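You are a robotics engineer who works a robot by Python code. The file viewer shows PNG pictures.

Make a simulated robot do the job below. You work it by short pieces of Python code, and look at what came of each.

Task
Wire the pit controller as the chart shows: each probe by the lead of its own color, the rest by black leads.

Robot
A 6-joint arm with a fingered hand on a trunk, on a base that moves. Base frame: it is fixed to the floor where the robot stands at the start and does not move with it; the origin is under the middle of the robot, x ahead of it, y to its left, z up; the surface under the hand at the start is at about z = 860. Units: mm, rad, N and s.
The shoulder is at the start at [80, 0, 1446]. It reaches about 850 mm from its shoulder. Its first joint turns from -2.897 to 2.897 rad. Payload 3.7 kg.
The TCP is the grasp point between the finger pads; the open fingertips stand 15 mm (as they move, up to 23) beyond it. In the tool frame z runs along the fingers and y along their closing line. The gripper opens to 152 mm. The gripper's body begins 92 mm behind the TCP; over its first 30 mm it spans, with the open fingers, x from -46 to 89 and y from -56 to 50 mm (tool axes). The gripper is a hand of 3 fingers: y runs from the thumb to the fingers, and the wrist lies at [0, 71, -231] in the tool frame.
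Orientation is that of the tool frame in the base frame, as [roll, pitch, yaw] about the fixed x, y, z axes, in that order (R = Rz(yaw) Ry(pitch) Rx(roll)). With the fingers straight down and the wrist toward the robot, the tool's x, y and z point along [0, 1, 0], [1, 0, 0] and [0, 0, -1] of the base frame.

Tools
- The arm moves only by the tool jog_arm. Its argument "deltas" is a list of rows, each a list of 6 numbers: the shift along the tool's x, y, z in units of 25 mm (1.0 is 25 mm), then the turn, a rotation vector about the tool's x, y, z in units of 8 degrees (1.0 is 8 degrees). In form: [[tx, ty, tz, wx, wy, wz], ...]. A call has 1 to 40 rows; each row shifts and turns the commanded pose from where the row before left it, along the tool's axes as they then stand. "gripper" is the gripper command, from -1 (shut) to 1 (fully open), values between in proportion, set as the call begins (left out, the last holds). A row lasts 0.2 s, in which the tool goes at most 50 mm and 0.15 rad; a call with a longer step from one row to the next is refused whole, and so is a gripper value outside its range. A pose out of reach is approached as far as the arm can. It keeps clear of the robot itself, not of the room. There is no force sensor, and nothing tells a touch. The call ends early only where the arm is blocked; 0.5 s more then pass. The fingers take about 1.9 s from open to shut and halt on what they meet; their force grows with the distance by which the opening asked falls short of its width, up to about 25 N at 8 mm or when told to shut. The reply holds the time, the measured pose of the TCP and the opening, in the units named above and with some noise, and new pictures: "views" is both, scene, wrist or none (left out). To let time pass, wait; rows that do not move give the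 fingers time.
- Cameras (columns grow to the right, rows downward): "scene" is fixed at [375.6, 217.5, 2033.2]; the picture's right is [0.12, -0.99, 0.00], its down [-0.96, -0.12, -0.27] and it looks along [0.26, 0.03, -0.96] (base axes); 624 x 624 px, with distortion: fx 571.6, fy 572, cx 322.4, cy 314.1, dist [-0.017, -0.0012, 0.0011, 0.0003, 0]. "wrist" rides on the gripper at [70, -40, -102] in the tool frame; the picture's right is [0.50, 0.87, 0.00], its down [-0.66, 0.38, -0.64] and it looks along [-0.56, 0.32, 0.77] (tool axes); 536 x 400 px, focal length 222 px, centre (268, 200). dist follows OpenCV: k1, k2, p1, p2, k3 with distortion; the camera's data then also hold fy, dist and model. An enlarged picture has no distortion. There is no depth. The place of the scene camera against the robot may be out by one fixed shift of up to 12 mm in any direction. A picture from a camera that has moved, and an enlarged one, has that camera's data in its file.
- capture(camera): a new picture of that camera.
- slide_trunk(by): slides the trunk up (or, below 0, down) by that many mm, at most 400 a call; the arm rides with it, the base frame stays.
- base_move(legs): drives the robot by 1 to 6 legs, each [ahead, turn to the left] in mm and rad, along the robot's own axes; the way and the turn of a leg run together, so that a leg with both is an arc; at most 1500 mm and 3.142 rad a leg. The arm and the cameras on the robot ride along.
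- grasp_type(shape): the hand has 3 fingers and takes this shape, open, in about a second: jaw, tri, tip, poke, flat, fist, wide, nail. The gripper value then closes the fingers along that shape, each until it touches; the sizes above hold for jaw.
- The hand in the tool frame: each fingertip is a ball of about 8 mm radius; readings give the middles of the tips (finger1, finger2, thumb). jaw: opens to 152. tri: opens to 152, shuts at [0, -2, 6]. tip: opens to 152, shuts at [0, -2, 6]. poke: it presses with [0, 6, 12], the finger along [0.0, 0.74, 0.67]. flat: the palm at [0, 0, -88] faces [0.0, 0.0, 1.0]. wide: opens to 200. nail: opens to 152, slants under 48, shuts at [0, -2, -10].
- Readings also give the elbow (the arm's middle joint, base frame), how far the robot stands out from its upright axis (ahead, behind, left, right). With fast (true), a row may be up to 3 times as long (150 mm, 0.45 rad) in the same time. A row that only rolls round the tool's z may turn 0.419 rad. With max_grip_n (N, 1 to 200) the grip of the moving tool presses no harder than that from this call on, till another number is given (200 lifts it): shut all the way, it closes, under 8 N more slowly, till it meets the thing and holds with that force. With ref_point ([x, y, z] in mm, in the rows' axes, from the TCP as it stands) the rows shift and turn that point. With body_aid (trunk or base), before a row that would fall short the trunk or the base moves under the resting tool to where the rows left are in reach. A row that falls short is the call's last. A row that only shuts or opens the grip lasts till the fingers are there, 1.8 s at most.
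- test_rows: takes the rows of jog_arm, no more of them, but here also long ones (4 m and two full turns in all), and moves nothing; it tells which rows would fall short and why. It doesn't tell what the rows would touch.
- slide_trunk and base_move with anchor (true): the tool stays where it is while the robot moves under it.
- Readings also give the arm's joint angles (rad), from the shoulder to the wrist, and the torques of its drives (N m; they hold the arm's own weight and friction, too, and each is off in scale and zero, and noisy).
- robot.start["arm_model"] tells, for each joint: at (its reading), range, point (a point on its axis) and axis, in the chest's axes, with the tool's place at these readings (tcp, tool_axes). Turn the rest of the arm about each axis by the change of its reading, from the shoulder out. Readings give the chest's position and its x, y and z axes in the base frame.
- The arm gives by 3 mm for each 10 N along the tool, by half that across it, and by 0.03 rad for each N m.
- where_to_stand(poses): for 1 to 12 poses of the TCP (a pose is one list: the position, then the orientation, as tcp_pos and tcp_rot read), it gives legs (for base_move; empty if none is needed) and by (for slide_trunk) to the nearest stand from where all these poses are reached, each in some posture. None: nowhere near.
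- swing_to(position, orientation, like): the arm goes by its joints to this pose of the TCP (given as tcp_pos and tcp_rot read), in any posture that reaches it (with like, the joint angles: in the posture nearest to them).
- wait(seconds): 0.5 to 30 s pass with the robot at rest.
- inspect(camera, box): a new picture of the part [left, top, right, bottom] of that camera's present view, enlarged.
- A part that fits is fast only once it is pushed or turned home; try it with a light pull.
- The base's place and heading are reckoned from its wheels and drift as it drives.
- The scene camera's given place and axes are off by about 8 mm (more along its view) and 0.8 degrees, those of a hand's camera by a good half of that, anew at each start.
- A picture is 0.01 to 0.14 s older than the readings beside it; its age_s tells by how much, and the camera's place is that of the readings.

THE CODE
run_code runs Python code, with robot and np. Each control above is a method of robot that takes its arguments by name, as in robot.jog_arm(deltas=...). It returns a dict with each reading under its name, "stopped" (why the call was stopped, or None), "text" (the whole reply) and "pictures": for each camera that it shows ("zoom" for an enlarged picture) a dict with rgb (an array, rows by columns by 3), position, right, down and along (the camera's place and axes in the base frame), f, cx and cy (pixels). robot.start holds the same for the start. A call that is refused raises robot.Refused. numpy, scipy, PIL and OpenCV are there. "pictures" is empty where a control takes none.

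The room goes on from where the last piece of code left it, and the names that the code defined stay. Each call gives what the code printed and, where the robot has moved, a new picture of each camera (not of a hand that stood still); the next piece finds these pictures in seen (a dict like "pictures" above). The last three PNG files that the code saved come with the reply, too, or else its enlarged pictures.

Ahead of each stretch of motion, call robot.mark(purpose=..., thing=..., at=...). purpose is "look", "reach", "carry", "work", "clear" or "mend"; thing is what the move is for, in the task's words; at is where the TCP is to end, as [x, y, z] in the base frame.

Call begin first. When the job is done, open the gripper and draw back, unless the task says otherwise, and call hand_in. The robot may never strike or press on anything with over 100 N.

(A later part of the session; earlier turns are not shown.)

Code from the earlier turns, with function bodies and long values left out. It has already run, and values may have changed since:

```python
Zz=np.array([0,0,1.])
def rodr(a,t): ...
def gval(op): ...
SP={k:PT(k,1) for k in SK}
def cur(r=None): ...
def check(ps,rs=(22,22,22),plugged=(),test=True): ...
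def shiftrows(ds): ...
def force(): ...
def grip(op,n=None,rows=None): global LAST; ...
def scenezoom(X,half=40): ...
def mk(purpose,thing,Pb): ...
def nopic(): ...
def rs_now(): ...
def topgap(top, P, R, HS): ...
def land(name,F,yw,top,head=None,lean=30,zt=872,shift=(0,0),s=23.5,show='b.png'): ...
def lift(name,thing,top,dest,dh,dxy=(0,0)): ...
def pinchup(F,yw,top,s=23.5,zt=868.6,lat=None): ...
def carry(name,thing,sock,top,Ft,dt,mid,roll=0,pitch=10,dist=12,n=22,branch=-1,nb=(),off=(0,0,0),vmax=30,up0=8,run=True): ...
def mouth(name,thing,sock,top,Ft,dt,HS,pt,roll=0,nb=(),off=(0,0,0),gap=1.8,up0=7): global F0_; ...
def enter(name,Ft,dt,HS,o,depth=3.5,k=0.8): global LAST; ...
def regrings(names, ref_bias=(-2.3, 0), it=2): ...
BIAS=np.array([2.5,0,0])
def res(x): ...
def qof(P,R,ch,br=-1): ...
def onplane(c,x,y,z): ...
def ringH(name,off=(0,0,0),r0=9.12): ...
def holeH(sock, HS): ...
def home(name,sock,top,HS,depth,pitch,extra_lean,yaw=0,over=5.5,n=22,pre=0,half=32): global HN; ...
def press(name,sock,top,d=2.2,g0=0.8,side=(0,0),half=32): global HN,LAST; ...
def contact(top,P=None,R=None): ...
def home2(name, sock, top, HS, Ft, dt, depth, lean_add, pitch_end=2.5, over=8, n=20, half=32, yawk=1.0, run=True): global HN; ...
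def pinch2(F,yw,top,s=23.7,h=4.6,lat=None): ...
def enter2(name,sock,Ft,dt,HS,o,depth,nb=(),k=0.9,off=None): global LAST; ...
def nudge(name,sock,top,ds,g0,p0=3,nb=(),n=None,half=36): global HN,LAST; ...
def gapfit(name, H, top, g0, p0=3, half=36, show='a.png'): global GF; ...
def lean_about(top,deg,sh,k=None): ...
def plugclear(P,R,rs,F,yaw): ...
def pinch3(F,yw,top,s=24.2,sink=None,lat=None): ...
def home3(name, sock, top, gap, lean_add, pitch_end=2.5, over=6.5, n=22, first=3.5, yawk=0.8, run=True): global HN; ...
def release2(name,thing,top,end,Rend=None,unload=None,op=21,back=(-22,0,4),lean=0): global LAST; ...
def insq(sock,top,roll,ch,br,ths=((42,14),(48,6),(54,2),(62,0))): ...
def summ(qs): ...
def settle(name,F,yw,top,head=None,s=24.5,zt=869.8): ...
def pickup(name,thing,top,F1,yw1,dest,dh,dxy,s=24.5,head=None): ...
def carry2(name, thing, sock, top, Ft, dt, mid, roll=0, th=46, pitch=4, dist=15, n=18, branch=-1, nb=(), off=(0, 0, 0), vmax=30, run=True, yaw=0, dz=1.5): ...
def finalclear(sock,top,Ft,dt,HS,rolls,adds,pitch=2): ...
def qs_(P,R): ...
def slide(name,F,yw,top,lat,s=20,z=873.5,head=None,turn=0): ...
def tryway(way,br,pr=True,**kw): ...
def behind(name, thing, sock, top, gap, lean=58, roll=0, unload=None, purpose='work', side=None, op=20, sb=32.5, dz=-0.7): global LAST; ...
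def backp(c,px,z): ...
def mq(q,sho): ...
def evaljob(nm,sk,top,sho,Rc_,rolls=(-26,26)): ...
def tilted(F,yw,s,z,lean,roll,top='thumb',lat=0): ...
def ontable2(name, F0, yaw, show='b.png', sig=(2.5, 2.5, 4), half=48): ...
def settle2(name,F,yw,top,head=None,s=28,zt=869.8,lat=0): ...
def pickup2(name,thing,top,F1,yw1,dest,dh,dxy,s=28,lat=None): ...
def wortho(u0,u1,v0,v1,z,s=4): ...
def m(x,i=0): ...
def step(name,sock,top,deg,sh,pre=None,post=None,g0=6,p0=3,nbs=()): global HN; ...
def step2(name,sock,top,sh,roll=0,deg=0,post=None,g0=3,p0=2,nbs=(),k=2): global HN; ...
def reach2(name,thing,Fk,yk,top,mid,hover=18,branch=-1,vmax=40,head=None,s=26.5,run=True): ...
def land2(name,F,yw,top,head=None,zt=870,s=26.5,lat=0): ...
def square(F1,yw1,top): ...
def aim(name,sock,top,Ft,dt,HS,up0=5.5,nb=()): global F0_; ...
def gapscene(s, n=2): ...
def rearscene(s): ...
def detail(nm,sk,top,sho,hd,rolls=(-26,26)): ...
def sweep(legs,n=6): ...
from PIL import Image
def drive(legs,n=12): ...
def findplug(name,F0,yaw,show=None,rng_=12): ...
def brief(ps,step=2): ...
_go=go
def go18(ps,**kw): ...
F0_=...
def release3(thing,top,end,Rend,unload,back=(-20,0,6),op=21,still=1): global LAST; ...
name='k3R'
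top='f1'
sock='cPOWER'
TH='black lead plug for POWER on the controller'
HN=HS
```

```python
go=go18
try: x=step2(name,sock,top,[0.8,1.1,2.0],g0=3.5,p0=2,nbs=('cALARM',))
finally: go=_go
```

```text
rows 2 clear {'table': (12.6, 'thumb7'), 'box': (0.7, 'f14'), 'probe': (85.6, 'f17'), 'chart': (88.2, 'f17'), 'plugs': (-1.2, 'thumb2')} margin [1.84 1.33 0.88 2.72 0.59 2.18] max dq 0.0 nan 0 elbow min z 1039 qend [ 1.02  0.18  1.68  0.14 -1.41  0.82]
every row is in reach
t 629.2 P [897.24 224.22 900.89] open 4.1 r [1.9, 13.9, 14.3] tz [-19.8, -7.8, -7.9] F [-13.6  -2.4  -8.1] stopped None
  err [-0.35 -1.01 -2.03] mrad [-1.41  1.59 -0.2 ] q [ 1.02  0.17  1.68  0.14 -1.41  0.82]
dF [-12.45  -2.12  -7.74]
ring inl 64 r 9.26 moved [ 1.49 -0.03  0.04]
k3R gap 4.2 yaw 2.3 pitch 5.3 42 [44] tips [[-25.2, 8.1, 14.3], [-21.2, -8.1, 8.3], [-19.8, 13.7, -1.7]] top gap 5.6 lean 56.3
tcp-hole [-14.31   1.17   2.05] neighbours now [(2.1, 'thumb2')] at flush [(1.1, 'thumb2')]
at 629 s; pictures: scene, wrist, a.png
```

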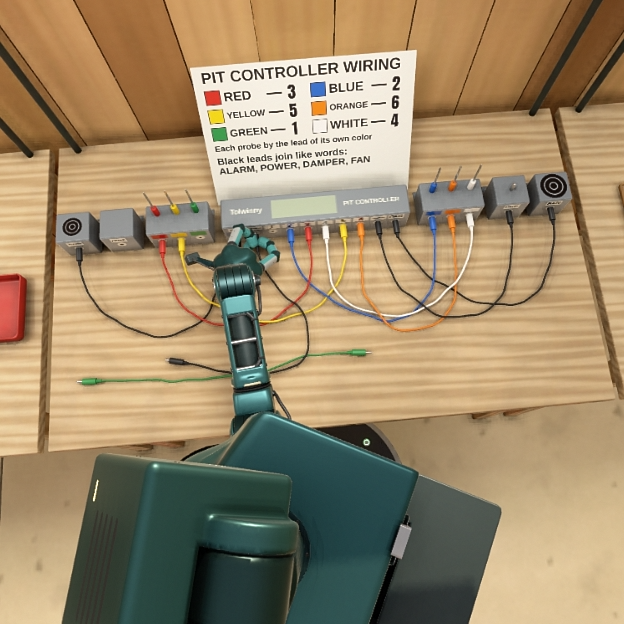

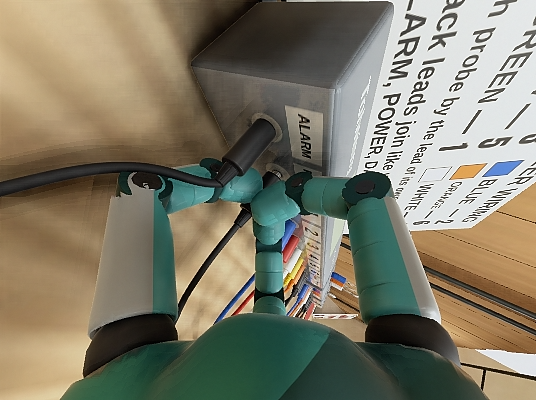

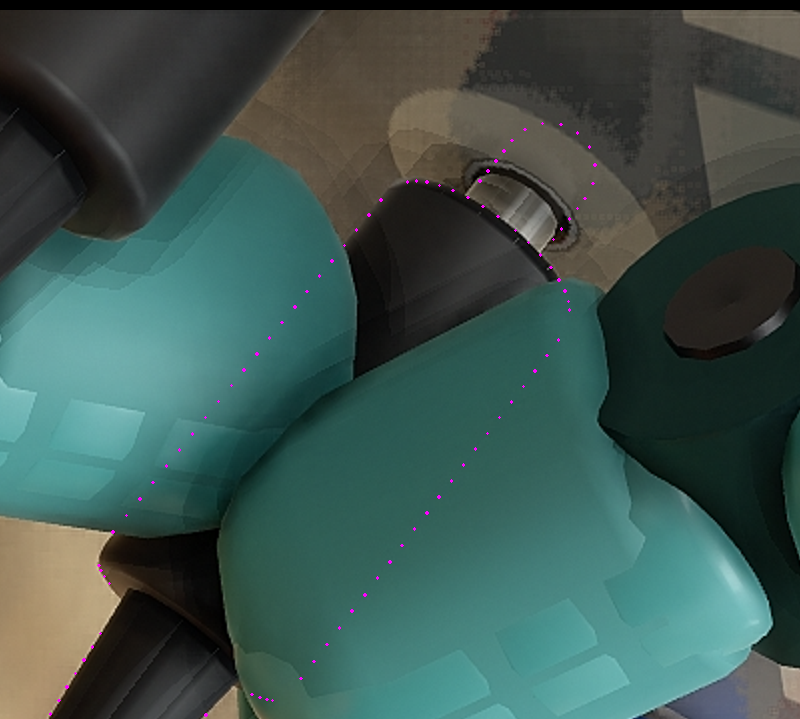

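```python
print('ALARM',rearscene('cALARM')[0])
x=step2(name,sock,top,[0.3,0.3,0.0],roll=-6.5,deg=1.0,g0=3,p0=2,nbs=('cALARM',))
```

```text
ALARM [ 0.66 -0.24  1.31  0.05  0.  ]
rows 2 clear {'table': (6.0, 'thumb7'), 'box': (0.6, 'f15'), 'probe': (81.1, 'f17'), 'chart': (88.5, 'f17'), 'plugs': (0.8, 'thumb2')} margin [1.84 1.33 0.89 2.72 0.6  2.17] max dq 0.06 nan 0 elbow min z 1039 qend [ 0.96  0.17  1.66  0.01 -1.38  0.83]
every row is in reach
t 629.9 P [897.44 225.25 902.56] open 3.5 r [2.4, 13.9, 14.3] tz [-20.6, -7.8, -7.9] F [-13.   -3.4  -6.7] stopped None
  err [-0.01  0.21  1.91] mrad [-1.01  0.51 -2.82] q [ 0.96  0.17  1.67  0.01 -1.39  0.84]
dF [-11.81  -3.13  -6.29]
ring inl 64 r 9.34 moved [ 1.07 -0.55  0.76]
k3R gap 4.2 yaw 1.3 pitch 4.3 42 [43] tips [[-25.9, 9.5, 14.3], [-20.3, -6.7, 9.7], [-19.3, 13.9, -2.7]] top gap 6.1 lean 59.7
tcp-hole [-13.67   2.74   2.97] neighbours now [(3.1, 'thumb2')] at flush [(2.4, 'thumb2')]
at 630 s; pictures: scene, wrist, a.png
```

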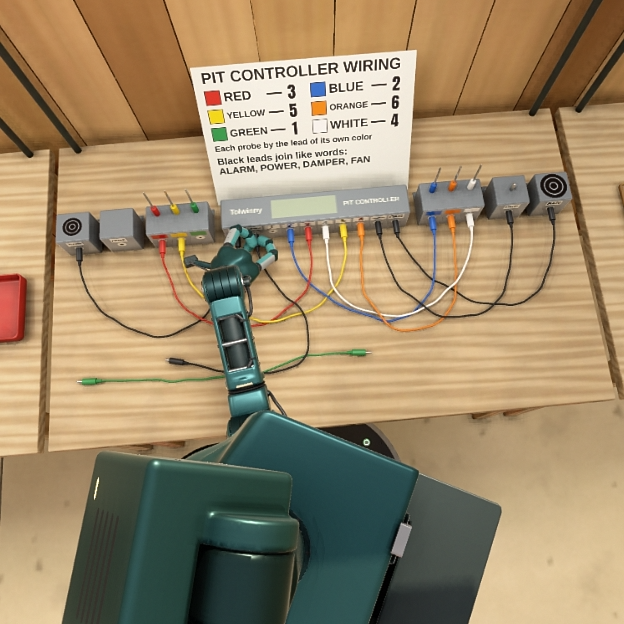

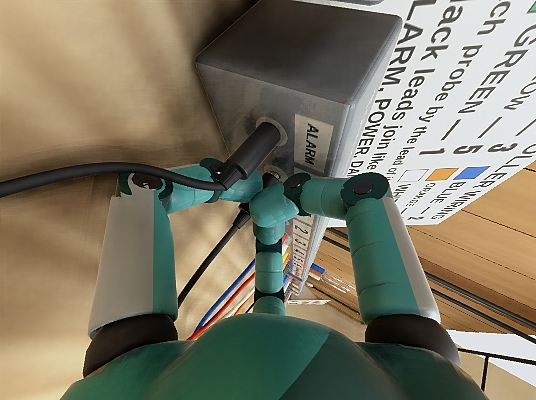

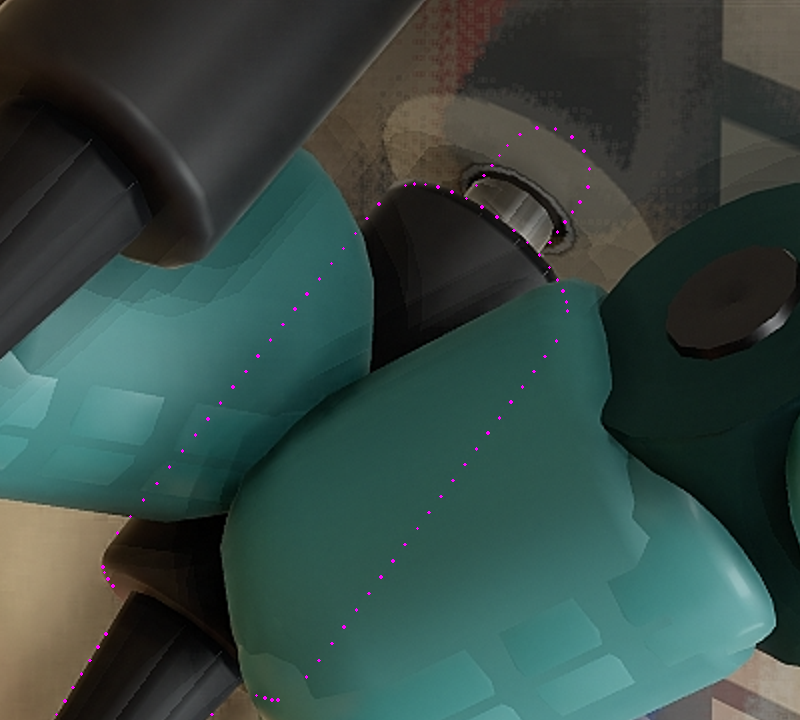

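```python
x=step2(name,sock,top,[-1.2,0.5,2.8],g0=3.5,p0=1,nbs=('cALARM',))
cs=scenezoom(SP[sock]+[-12,0,0],20); Image.fromarray(cs['rgb']).resize((800,800),Image.BICUBIC).save('b.png')
```

```text
rows 2 clear {'table': (7.9, 'thumb7'), 'box': (1.0, 'f15'), 'probe': (81.0, 'f17'), 'chart': (89.3, 'f17'), 'plugs': (0.5, 'thumb2')} margin [1.9  1.32 0.88 2.85 0.6  2.16] max dq 0.01 nan 0 elbow min z 1038 qend [ 0.96  0.17  1.69  0.01 -1.4   0.84]
every row is in reach
t 630.5 P [898.51 225.04 902.1 ] open 3.2 r [2.4, 13.9, 14.3] tz [-20.6, -7.8, -7.9] F [ -8.1  -2.4 -11.1] stopped None
  err [ 2.27 -0.7  -3.26] mrad [-0.89  1.24  1.32] q [ 0.96  0.17  1.67  0.01 -1.39  0.84]
dF [ -6.9   -2.19 -10.76]
ring inl 67 r 9.09 moved [ 2.34  0.78 -0.74]
k3R gap 4.0 yaw 3.1 pitch 4.3 39 [43] tips [[-25.6, 9.6, 14.2], [-20.6, -6.7, 9.7], [-18.9, 13.8, -2.7]] top gap 5.8 lean 59.6
tcp-hole [-13.44   1.75   3.25] neighbours now [(3.6, 'thumb2')] at flush [(3.0, 'thumb2')]
at 631 s; pictures: scene, wrist, a.png, b.png
```

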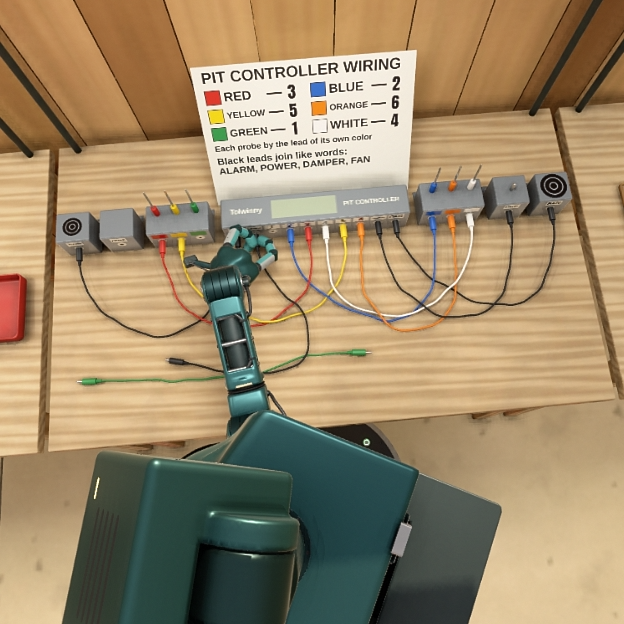

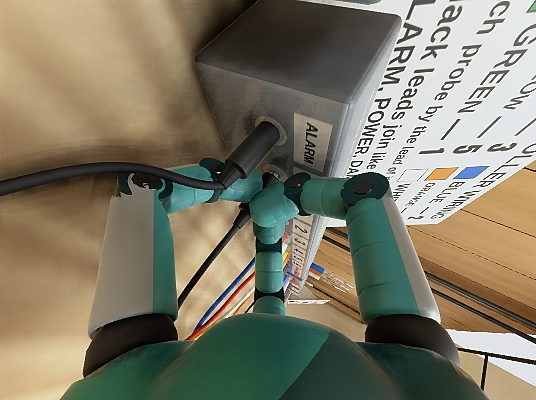

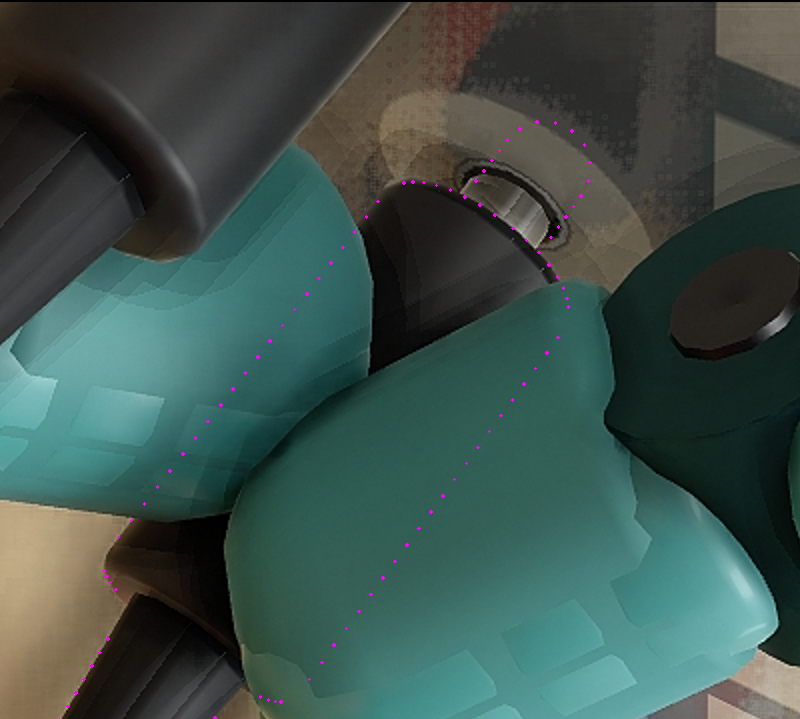

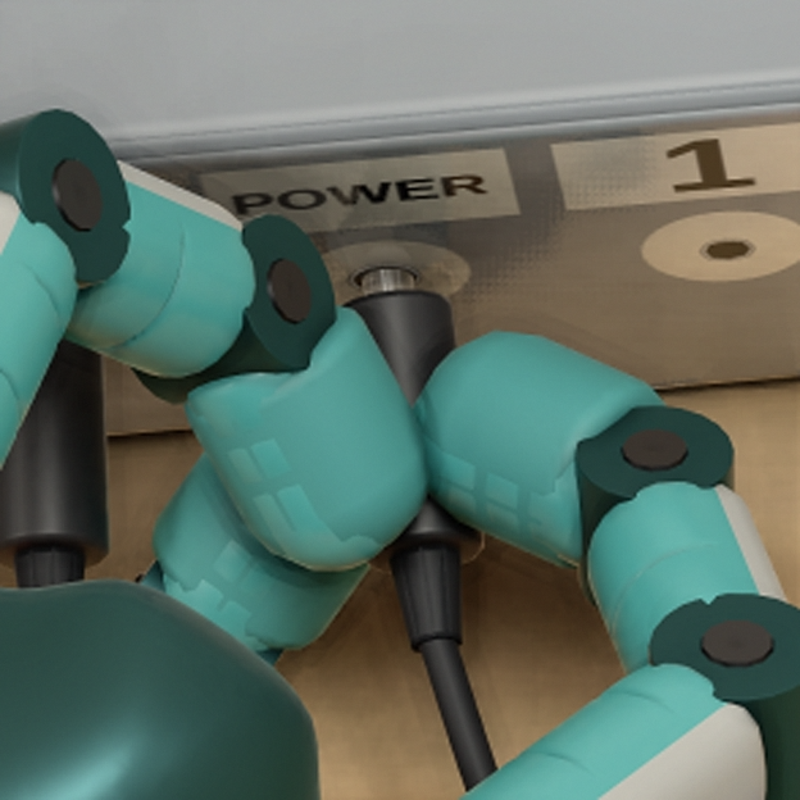

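```python
def pivot(name,sock,top,dpitch,dyaw,sh,g0,p0=2,nbs=(),k=2,**kw):
    global HN
    P,R=cur(); ps=[]
    for t in np.linspace(0,1,k+1):
        M=rodr(Zz,np.radians(dyaw)*t)@rodr(np.array([0,-1.,0]),np.radians(dpitch)*t); ps.append((HN+M@(P-HN)+t*np.array(sh,float),M@R))
    if not check(ps,rs_now()): return None
    go(ps,**kw); print('dF',force()-F0_); HN=holeH(sock,HN-[1.5,0,0]); x=gapfit(name,HN,top,g0,p0); P,R=cur(); off=HN-SP[sock]+BIAS
    print('tcp-hole',P-HN,'neighbours now',[plugclear(P-off,R,rs_now(),SP[s],0) for s in nbs]); return x
x=pivot(name,sock,top,-3.0,-2.0,[0,-0.8,-5.0],3.5,1,nbs=('cALARM',))
```

```text
rows 2 clear {'table': (5.7, 'thumb7'), 'box': (-3.2, 'f15'), 'probe': (78.6, 'f17'), 'chart': (84.0, 'f17'), 'plugs': (2.1, 'thumb2')} margin [1.9  1.33 0.9  2.86 0.56 2.12] max dq 0.03 nan 0 elbow min z 1038 qend [ 0.95  0.21  1.63 -0.   -1.44  0.89]
every row is in reach
t 631.5 P [897.59 225.52 901.79] open 2.8 r [3.0, 13.9, 14.3] tz [-19.7, -7.8, -7.9] F [-9.  -2.4 -6.1] stopped None
  err [-1.18  0.81  3.99] mrad [-1.69 -9.24  2.55] q [ 0.95  0.21  1.65 -0.   -1.45  0.88]
dF [-7.81 -2.15 -5.73]
ring inl 65 r 9.35 moved [ 0.44 -0.46 -0.22]
k3R gap 4.2 yaw 1.0 pitch 3.3 45 [46] tips [[-24.9, 9.0, 14.0], [-20.2, -6.6, 10.1], [-18.9, 14.0, -2.4]] top gap 3.2 lean 57.4
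tcp-hole [-13.31   2.68   3.16] neighbours now [(2.0, 'thumb2')]
at 631 s; pictures: scene, wrist, a.png
```

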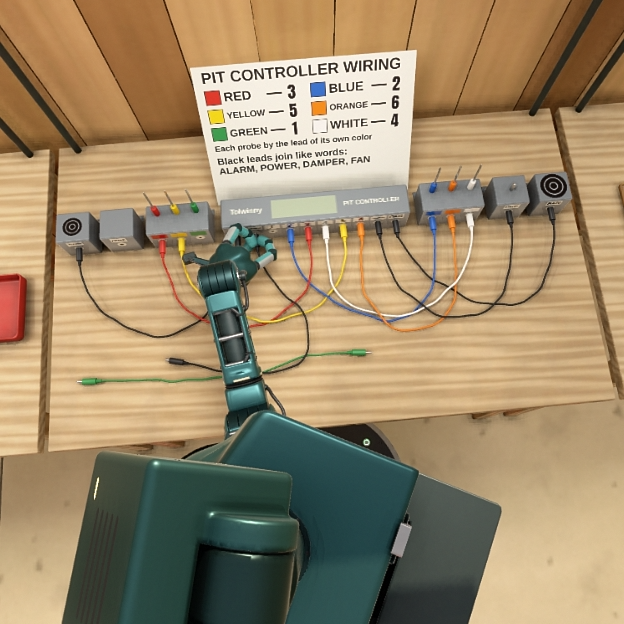

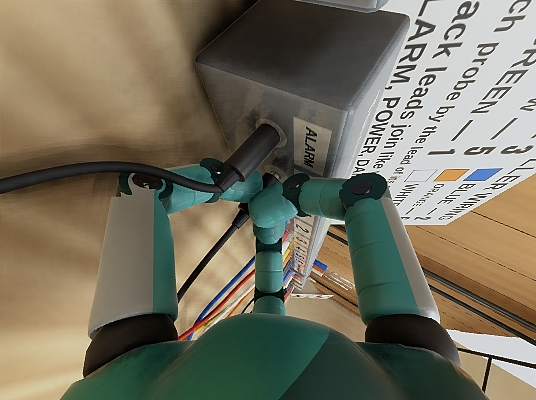

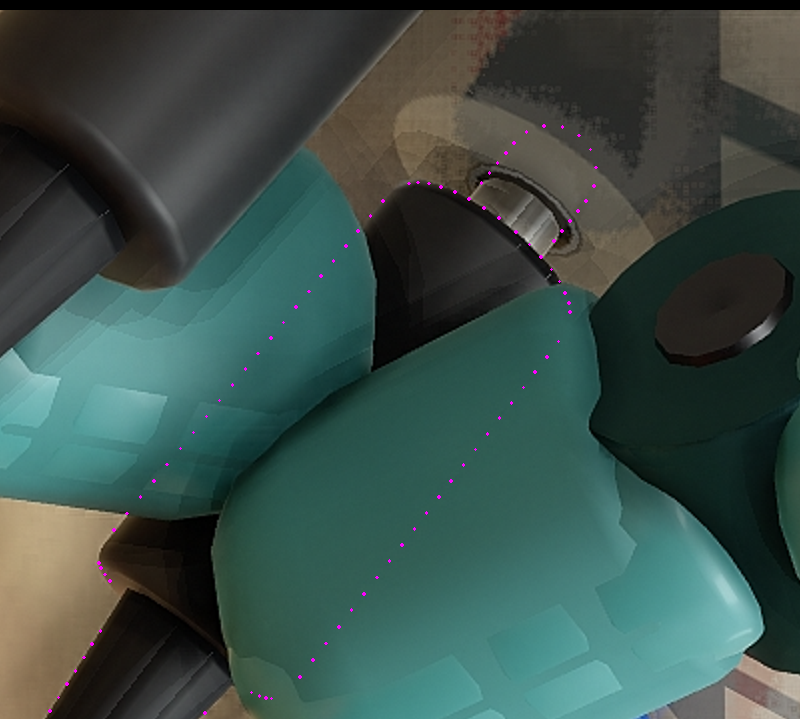

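```python
x=step2(name,sock,top,[0.2,-0.9,-3.6],post=[2.2,0,0],g0=3,p0=2,nbs=('cALARM',),k=1)
```

```text
rows 2 clear {'table': (5.6, 'thumb7'), 'box': (-3.9, 'f15'), 'probe': (78.4, 'f17'), 'chart': (83.4, 'f17'), 'plugs': (1.2, 'thumb2')} margin [1.91 1.36 0.92 2.86 0.56 2.12] max dq 0.01 nan 0 elbow min z 1041 qend [ 0.95  0.21  1.62 -0.01 -1.43  0.88]
every row is in reach
t 632.0 P [899.21 224.29 899.67] open 2.4 r [3.0, 13.9, 13.3] tz [-19.7, -7.8, -7.9] F [-13.8  -1.6   0.3] stopped None
  err [-0.78 -0.33  1.48] mrad [ 0.63 -3.34  0.28] q [ 0.95  0.21  1.63 -0.   -1.43  0.88]
dF [-12.58  -1.37   0.64]
ring inl 57 r 9.28 moved [ 1.65  0.13 -0.14]
k3R gap 3.6 yaw 3.1 pitch 7.3 42 [43] tips [[-22.9, 8.8, 13.6], [-19.0, -6.8, 9.5], [-17.6, 12.9, -2.3]] top gap 1.6 lean 57.6
tcp-hole [-11.83   1.32   1.17] neighbours now [(3.8, 'thumb2')] at flush [(3.7, 'thumb2')]
at 632 s; pictures: scene, wrist, a.png
```

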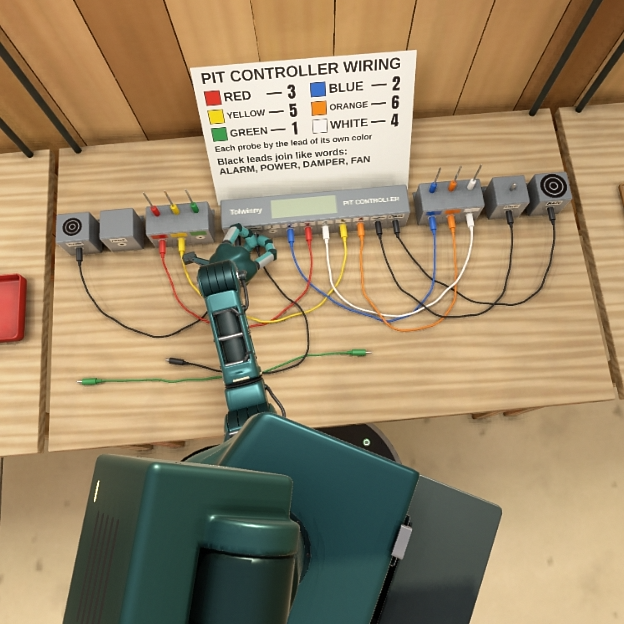

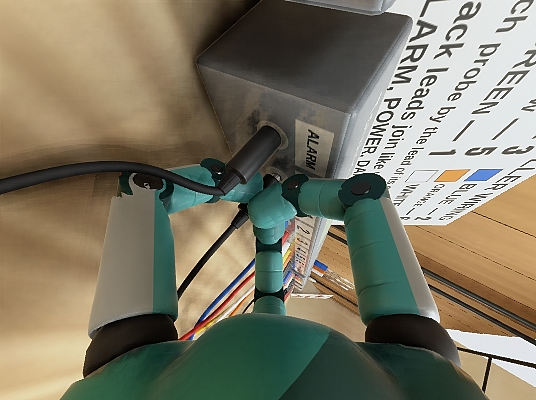

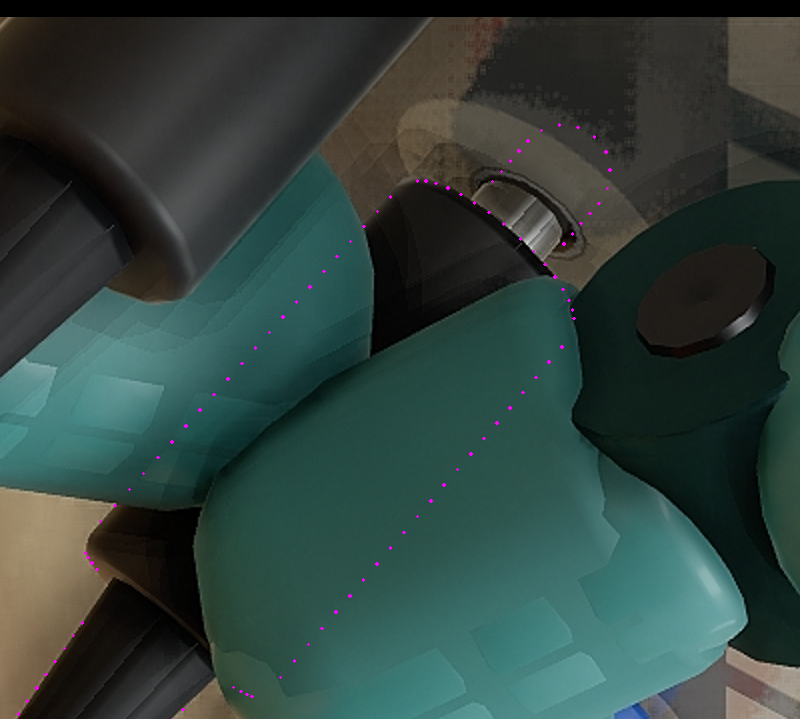

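```python
def go8(ps,**kw): return _go(ps,**{**dict(max_grip_n=8),**kw})
mk('mend',TH,cur()[0]+[-12,0,-2])
go=go8
try: x=step2(name,sock,top,[-11.5,0,-2.8],roll=5,g0=4.5,p0=7,nbs=('cALARM',),k=3)
finally: go=_go
```

```text
rows 3 clear {'table': (7.2, 'thumb7'), 'box': (-2.9, 'f15'), 'probe': (79.2, 'f17'), 'chart': (84.4, 'f17'), 'plugs': (3.1, 'thumb2')} margin [1.87 1.32 0.88 2.77 0.57 2.12] max dq 0.03 nan 0 elbow min z 1038 qend [ 0.99  0.17  1.69  0.09 -1.44  0.87]
every row is in reach
t 633.1 P [897.24 225.88 901.15] open 1.2 r [2.0, 13.8, 13.0] tz [-18.9, -7.1, -8.0] F [ 2.6 -0.5  1.7] stopped None
  err [9.53 1.95 4.07] mrad [ -7.77 -10.04   1.09] q [ 0.99  0.18  1.68  0.09 -1.43  0.87]
dF [ 3.76 -0.28  2.13]
ring inl 60 r 9.33 moved [1.8  0.04 0.26]
k3R gap 4.1 yaw 0.6 pitch 5.5 41 [42] tips [[-24.2, 8.9, 14.3], [-20.1, -7.2, 9.1], [-19.4, 13.9, -0.4]] top gap 3.9 lean 56.1
tcp-hole [-14.1    2.88   2.4 ] neighbours now [(0.7, 'thumb2')] at flush [(-0.1, 'thumb2')]
at 633 s; pictures: scene, wrist, a.png
```

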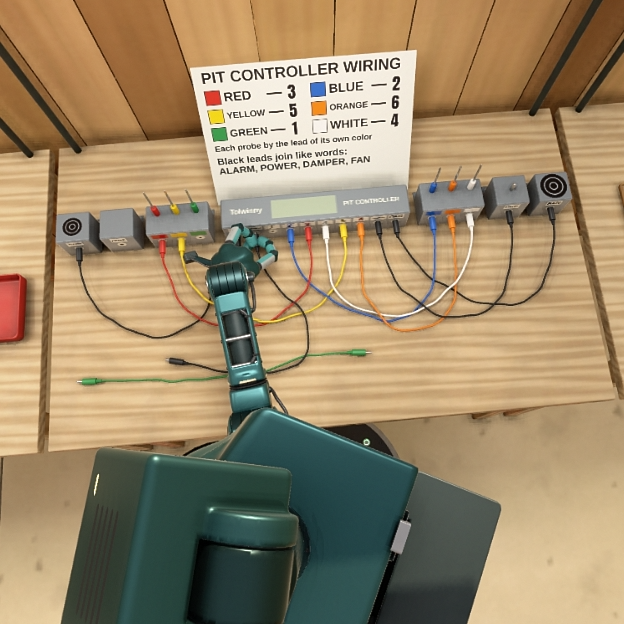

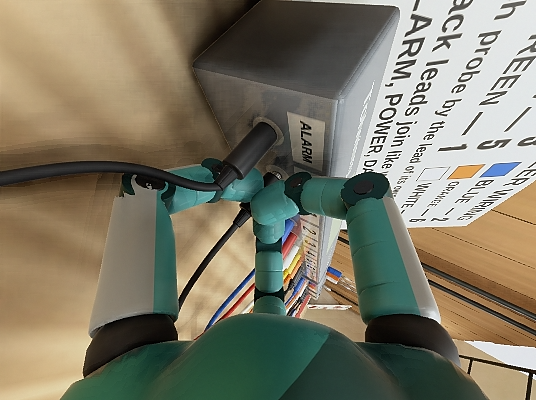

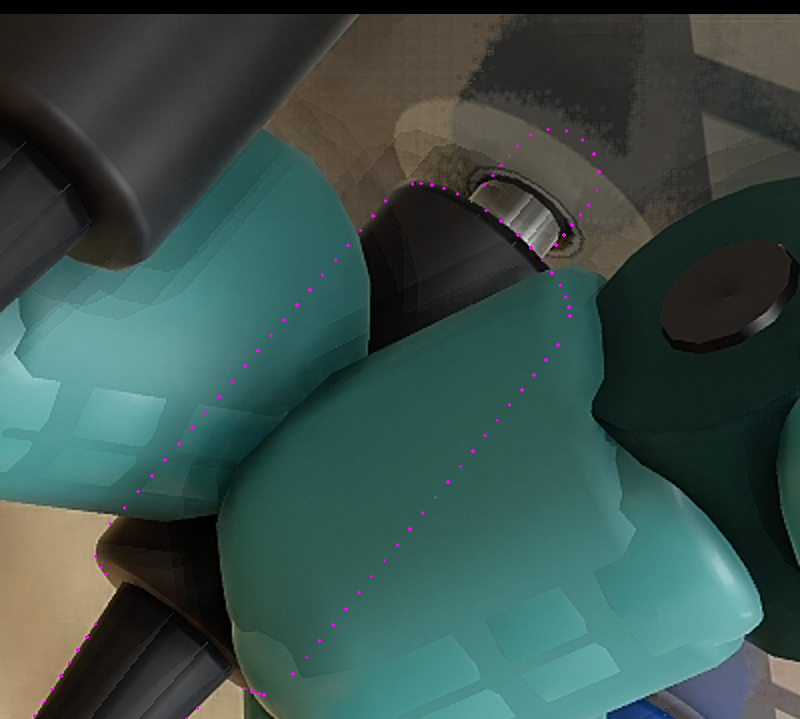

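```python
def gon(n):
    return lambda ps,**kw: _go(ps,**{**dict(max_grip_n=n),**kw})
go=gon(4)
try: x=step2(name,sock,top,[-6,0,-1.6],g0=4.5,p0=6,nbs=('cALARM',),k=2)
finally: go=_go
```

```text
rows 2 clear {'table': (10.6, 'thumb7'), 'box': (-0.6, 'f15'), 'probe': (82.6, 'f17'), 'chart': (86.8, 'f17'), 'plugs': (-0.4, 'thumb2')} margin [1.88 1.33 0.88 2.78 0.58 2.13] max dq 0.01 nan 0 elbow min z 1038 qend [ 0.98  0.17  1.69  0.08 -1.43  0.87]
every row is in reach
t 634.0 P [893.1  224.72 899.9 ] open 0.0 r [0.0, 13.5, 12.5] tz [-16.1, -6.0, -6.1] F [11.9  0.2  2.2] stopped None
  err [ 1.86 -1.16  0.35] mrad [ 2.11 -5.97  1.7 ] q [ 0.99  0.17  1.69  0.09 -1.42  0.86]
dF [13.06  0.48  2.54]
ring inl 61 r 9.44 moved [ 0.16 -0.66 -0.25]
k3R gap 4.3 yaw 1.9 pitch 8.1 44 [45] tips [[-22.8, 8.7, 14.1], [-21.1, -7.3, 9.5], [-20.1, 13.2, -0.8]] top gap 4.8 lean 56.4
tcp-hole [-16.9    2.38   1.4 ] neighbours now [(2.8, 'thumb2')] at flush [(1.3, 'thumb2')]
at 634 s; pictures: scene, wrist, a.png
```

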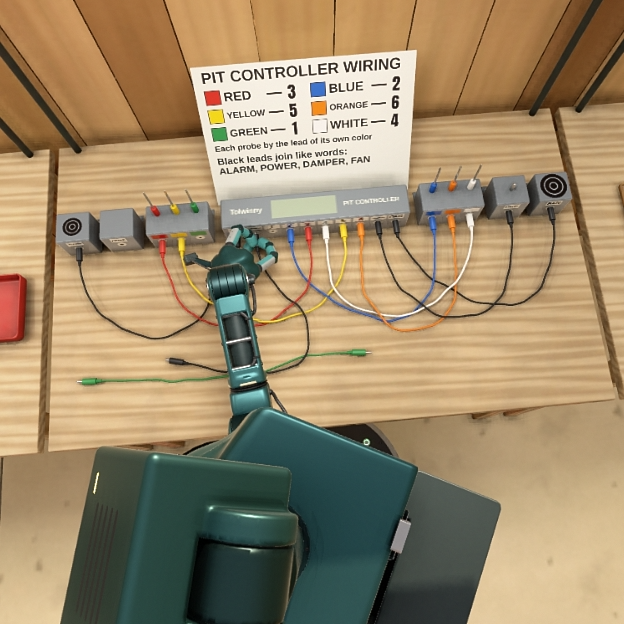

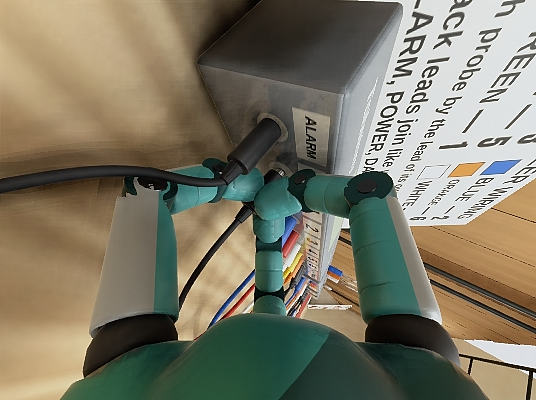

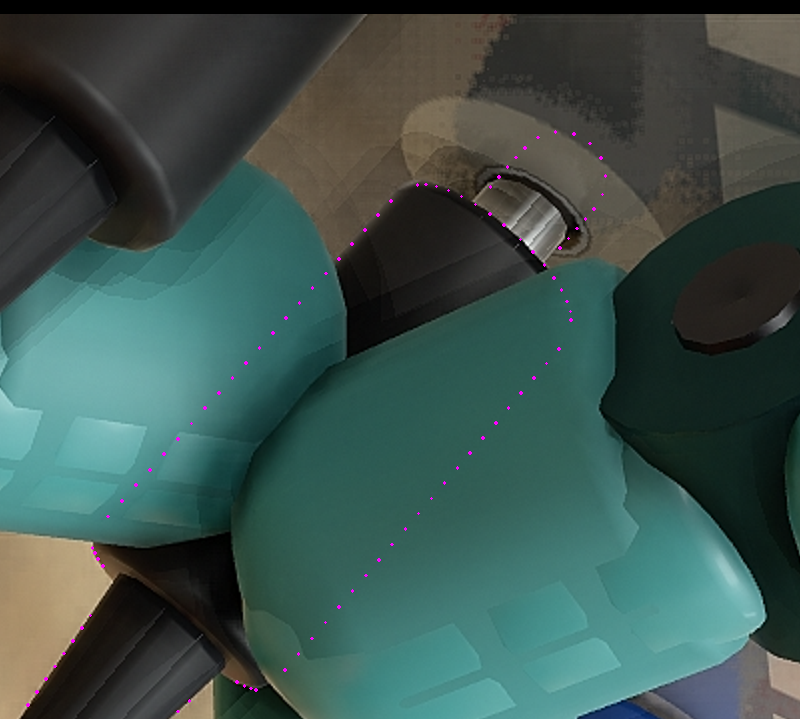

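```python
grip(8.5,200,shiftrows([[0,0,0],[0,0,0],[0,0,0]])); print('dF',force()-F0_)
HN=holeH(sock,HN-[1.5,0,0]); x=gapfit(name,HN,top,5,7); print('tcp-hole',cur()[0]-HN)
cs=scenezoom(SP[sock]+[-16,0,0],22); Image.fromarray(cs['rgb']).resize((800,800),Image.BICUBIC).save('b.png')
```

```text
t 635.5 P [889.87 224.3  898.12] open 10.2 r [12.3, 15.0, 14.5] tz [-10.0, -8.7, -10.6] F [-0.3 -0.3  1.9] stopped None
dF [ 0.86 -0.06  2.32]
ring inl 53 r 9.31 moved [2.66 0.52 0.44]
k3R gap 3.6 yaw 4.9 pitch 8.6 45 [48] tips [[-14.2, 10.0, 16.6], [-29.7, -6.1, 9.7], [-29.2, 16.4, -0.7]] top gap -1.5 lean 56.1
tcp-hole [-21.29   1.44  -0.82]
at 635 s; pictures: scene, wrist, a.png, b.png
```

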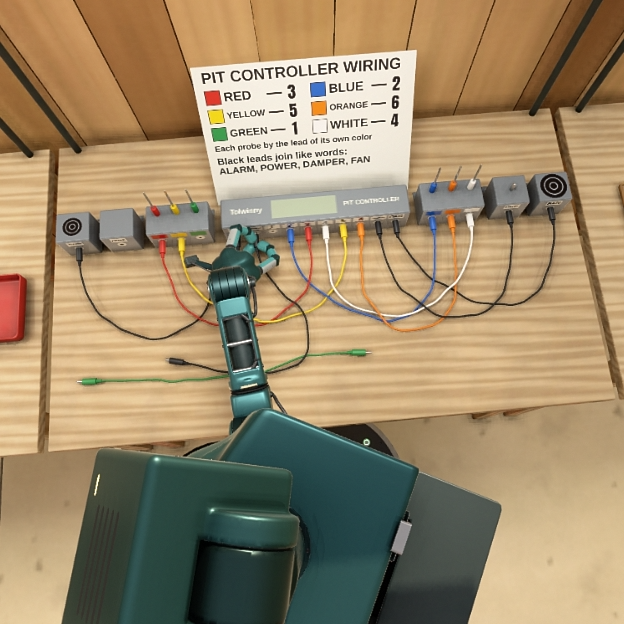

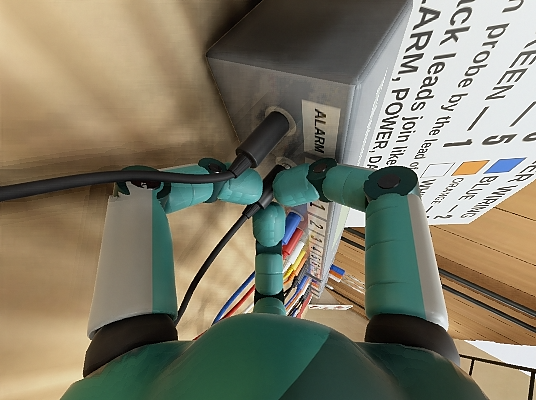

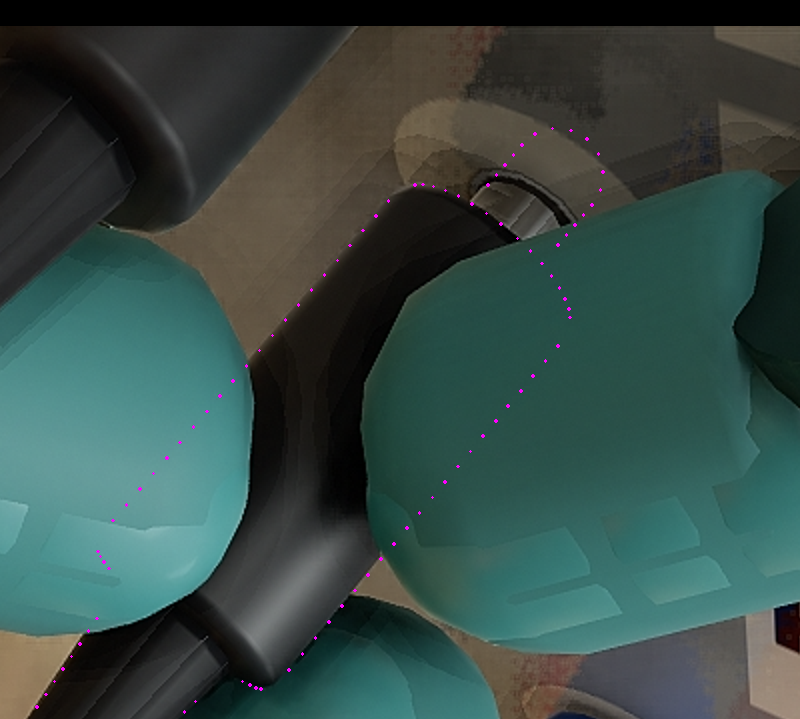

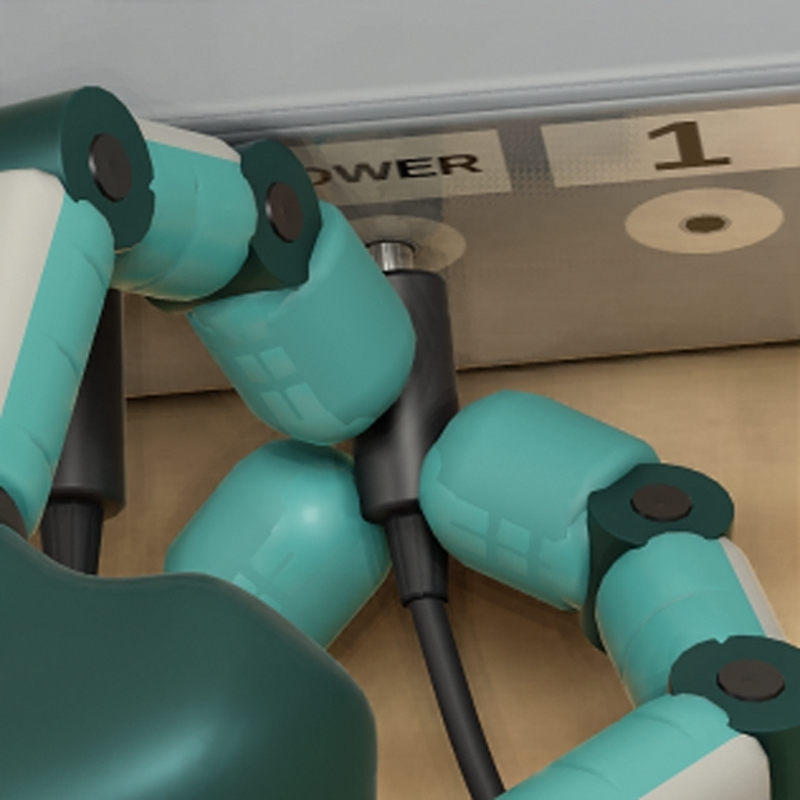

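```python
go=lambda ps,**kw: _go(ps,gripper=gval(11.7),max_grip_n=200)
try: x=step2(name,sock,top,[-10,-0.4,-0.6],deg=1.5,roll=2,g0=4.5,p0=7,nbs=('cALARM',),k=3)
finally: go=_go
cs=scenezoom(SP[sock]+[-20,0,0],22); Image.fromarray(cs['rgb']).resize((800,800),Image.BICUBIC).save('b.png')
```

```text
rows 3 clear {'table': (8.9, 'thumb7'), 'box': (-0.3, 'f13'), 'probe': (84.6, 'f17'), 'chart': (89.8, 'f13'), 'plugs': (5.9, 'thumb2')} margin [1.85 1.27 0.83 2.73 0.58 2.14] max dq 0.02 nan 0 elbow min z 1034 qend [ 1.01  0.12  1.74  0.13 -1.4   0.84]
every row is in reach
t 636.6 P [878.62 224.96 896.55] open 12.1 r [15.2, 10.2, 13.9] tz [-9.5, -11.3, -10.7] F [ 1.  -0.9  0.2] stopped None
  err [-1.14  1.16 -1.08] mrad [ 5.27  0.82 -0.82] q [ 1.01  0.12  1.75  0.14 -1.41  0.84]
dF [ 2.17 -0.68  0.56]
ring inl 66 r 9.34 moved [ 0.91  0.03 -0.94]
k3R gap 4.3 yaw -2.0 pitch 3.4 50 [56] tips [[-24.9, 7.5, 16.9], [-39.4, -5.5, 7.8], [-40.5, 12.5, -3.1]] top gap 7.9 lean 56.5
tcp-hole [-31.95   2.07  -1.46] neighbours now [(9.8, 'thumb1')] at flush [(7.9, 'thumb2')]
at 637 s; pictures: scene, wrist, a.png, b.png
```

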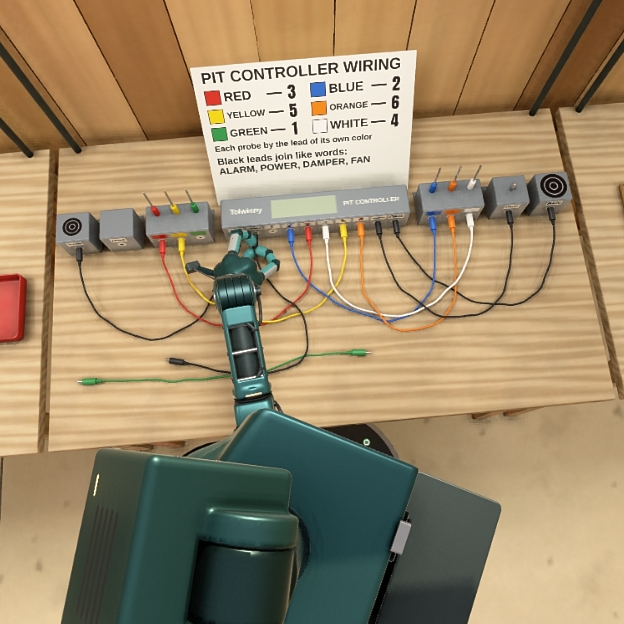

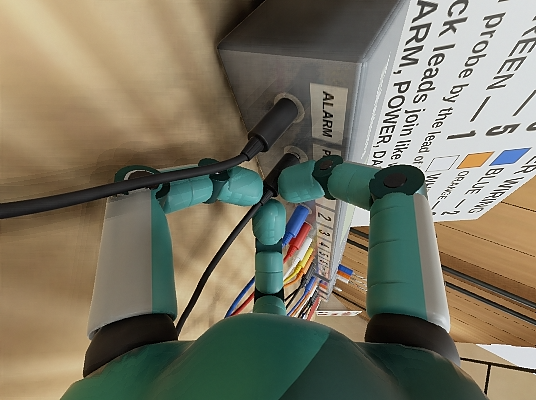

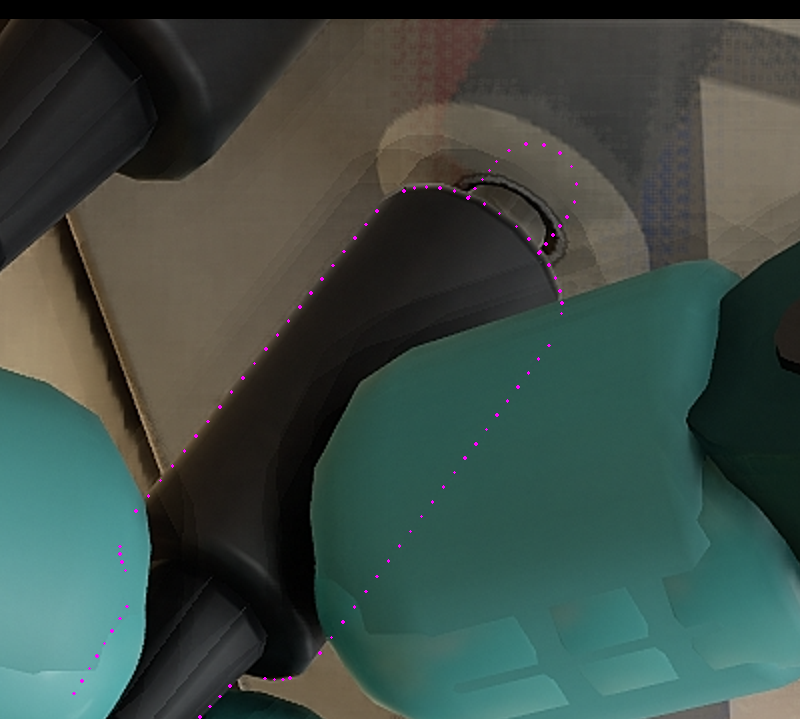

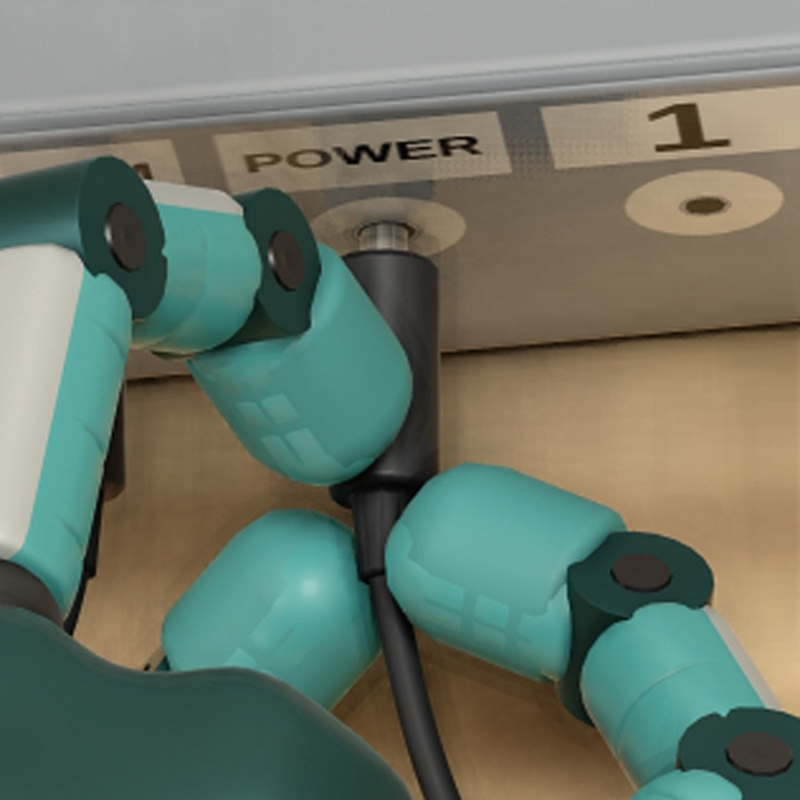

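```python
mk('work',TH,cur()[0]+[5,0,0])
grip(0,7,shiftrows([[1.0,-0.8,0.8],[0.5,0,0],[0,0,0]])); print('dF',force()-F0_)
HN=holeH(sock,HN-[1.5,0,0]); x=gapfit(name,HN,top,4.3,3); print('tcp-hole',cur()[0]-HN)
cs=scenezoom(SP[sock]+[-20,0,0],22); Image.fromarray(cs['rgb']).resize((800,800),Image.BICUBIC).save('b.png')
```

```text
t 637.7 P [879.06 224.3  897.6 ] open 6.5 r [9.9, 11.1, 10.2] tz [-10.8, -9.9, -9.7] F [-0.1 -0.3 -1.5] stopped None
dF [ 1.1  -0.07 -1.17]
ring inl 90 r 9.27 moved [1.92 0.19 0.25]
k3R gap 1.9 yaw -3.7 pitch 1.4 42 [53] tips [[-32.3, 5.6, 13.1], [-41.2, -8.7, 5.8], [-41.1, 7.7, -1.9]] top gap 12.0 lean 56.5
tcp-hole [-31.93   1.22  -0.65]
at 638 s; pictures: scene, wrist, a.png, b.png
```

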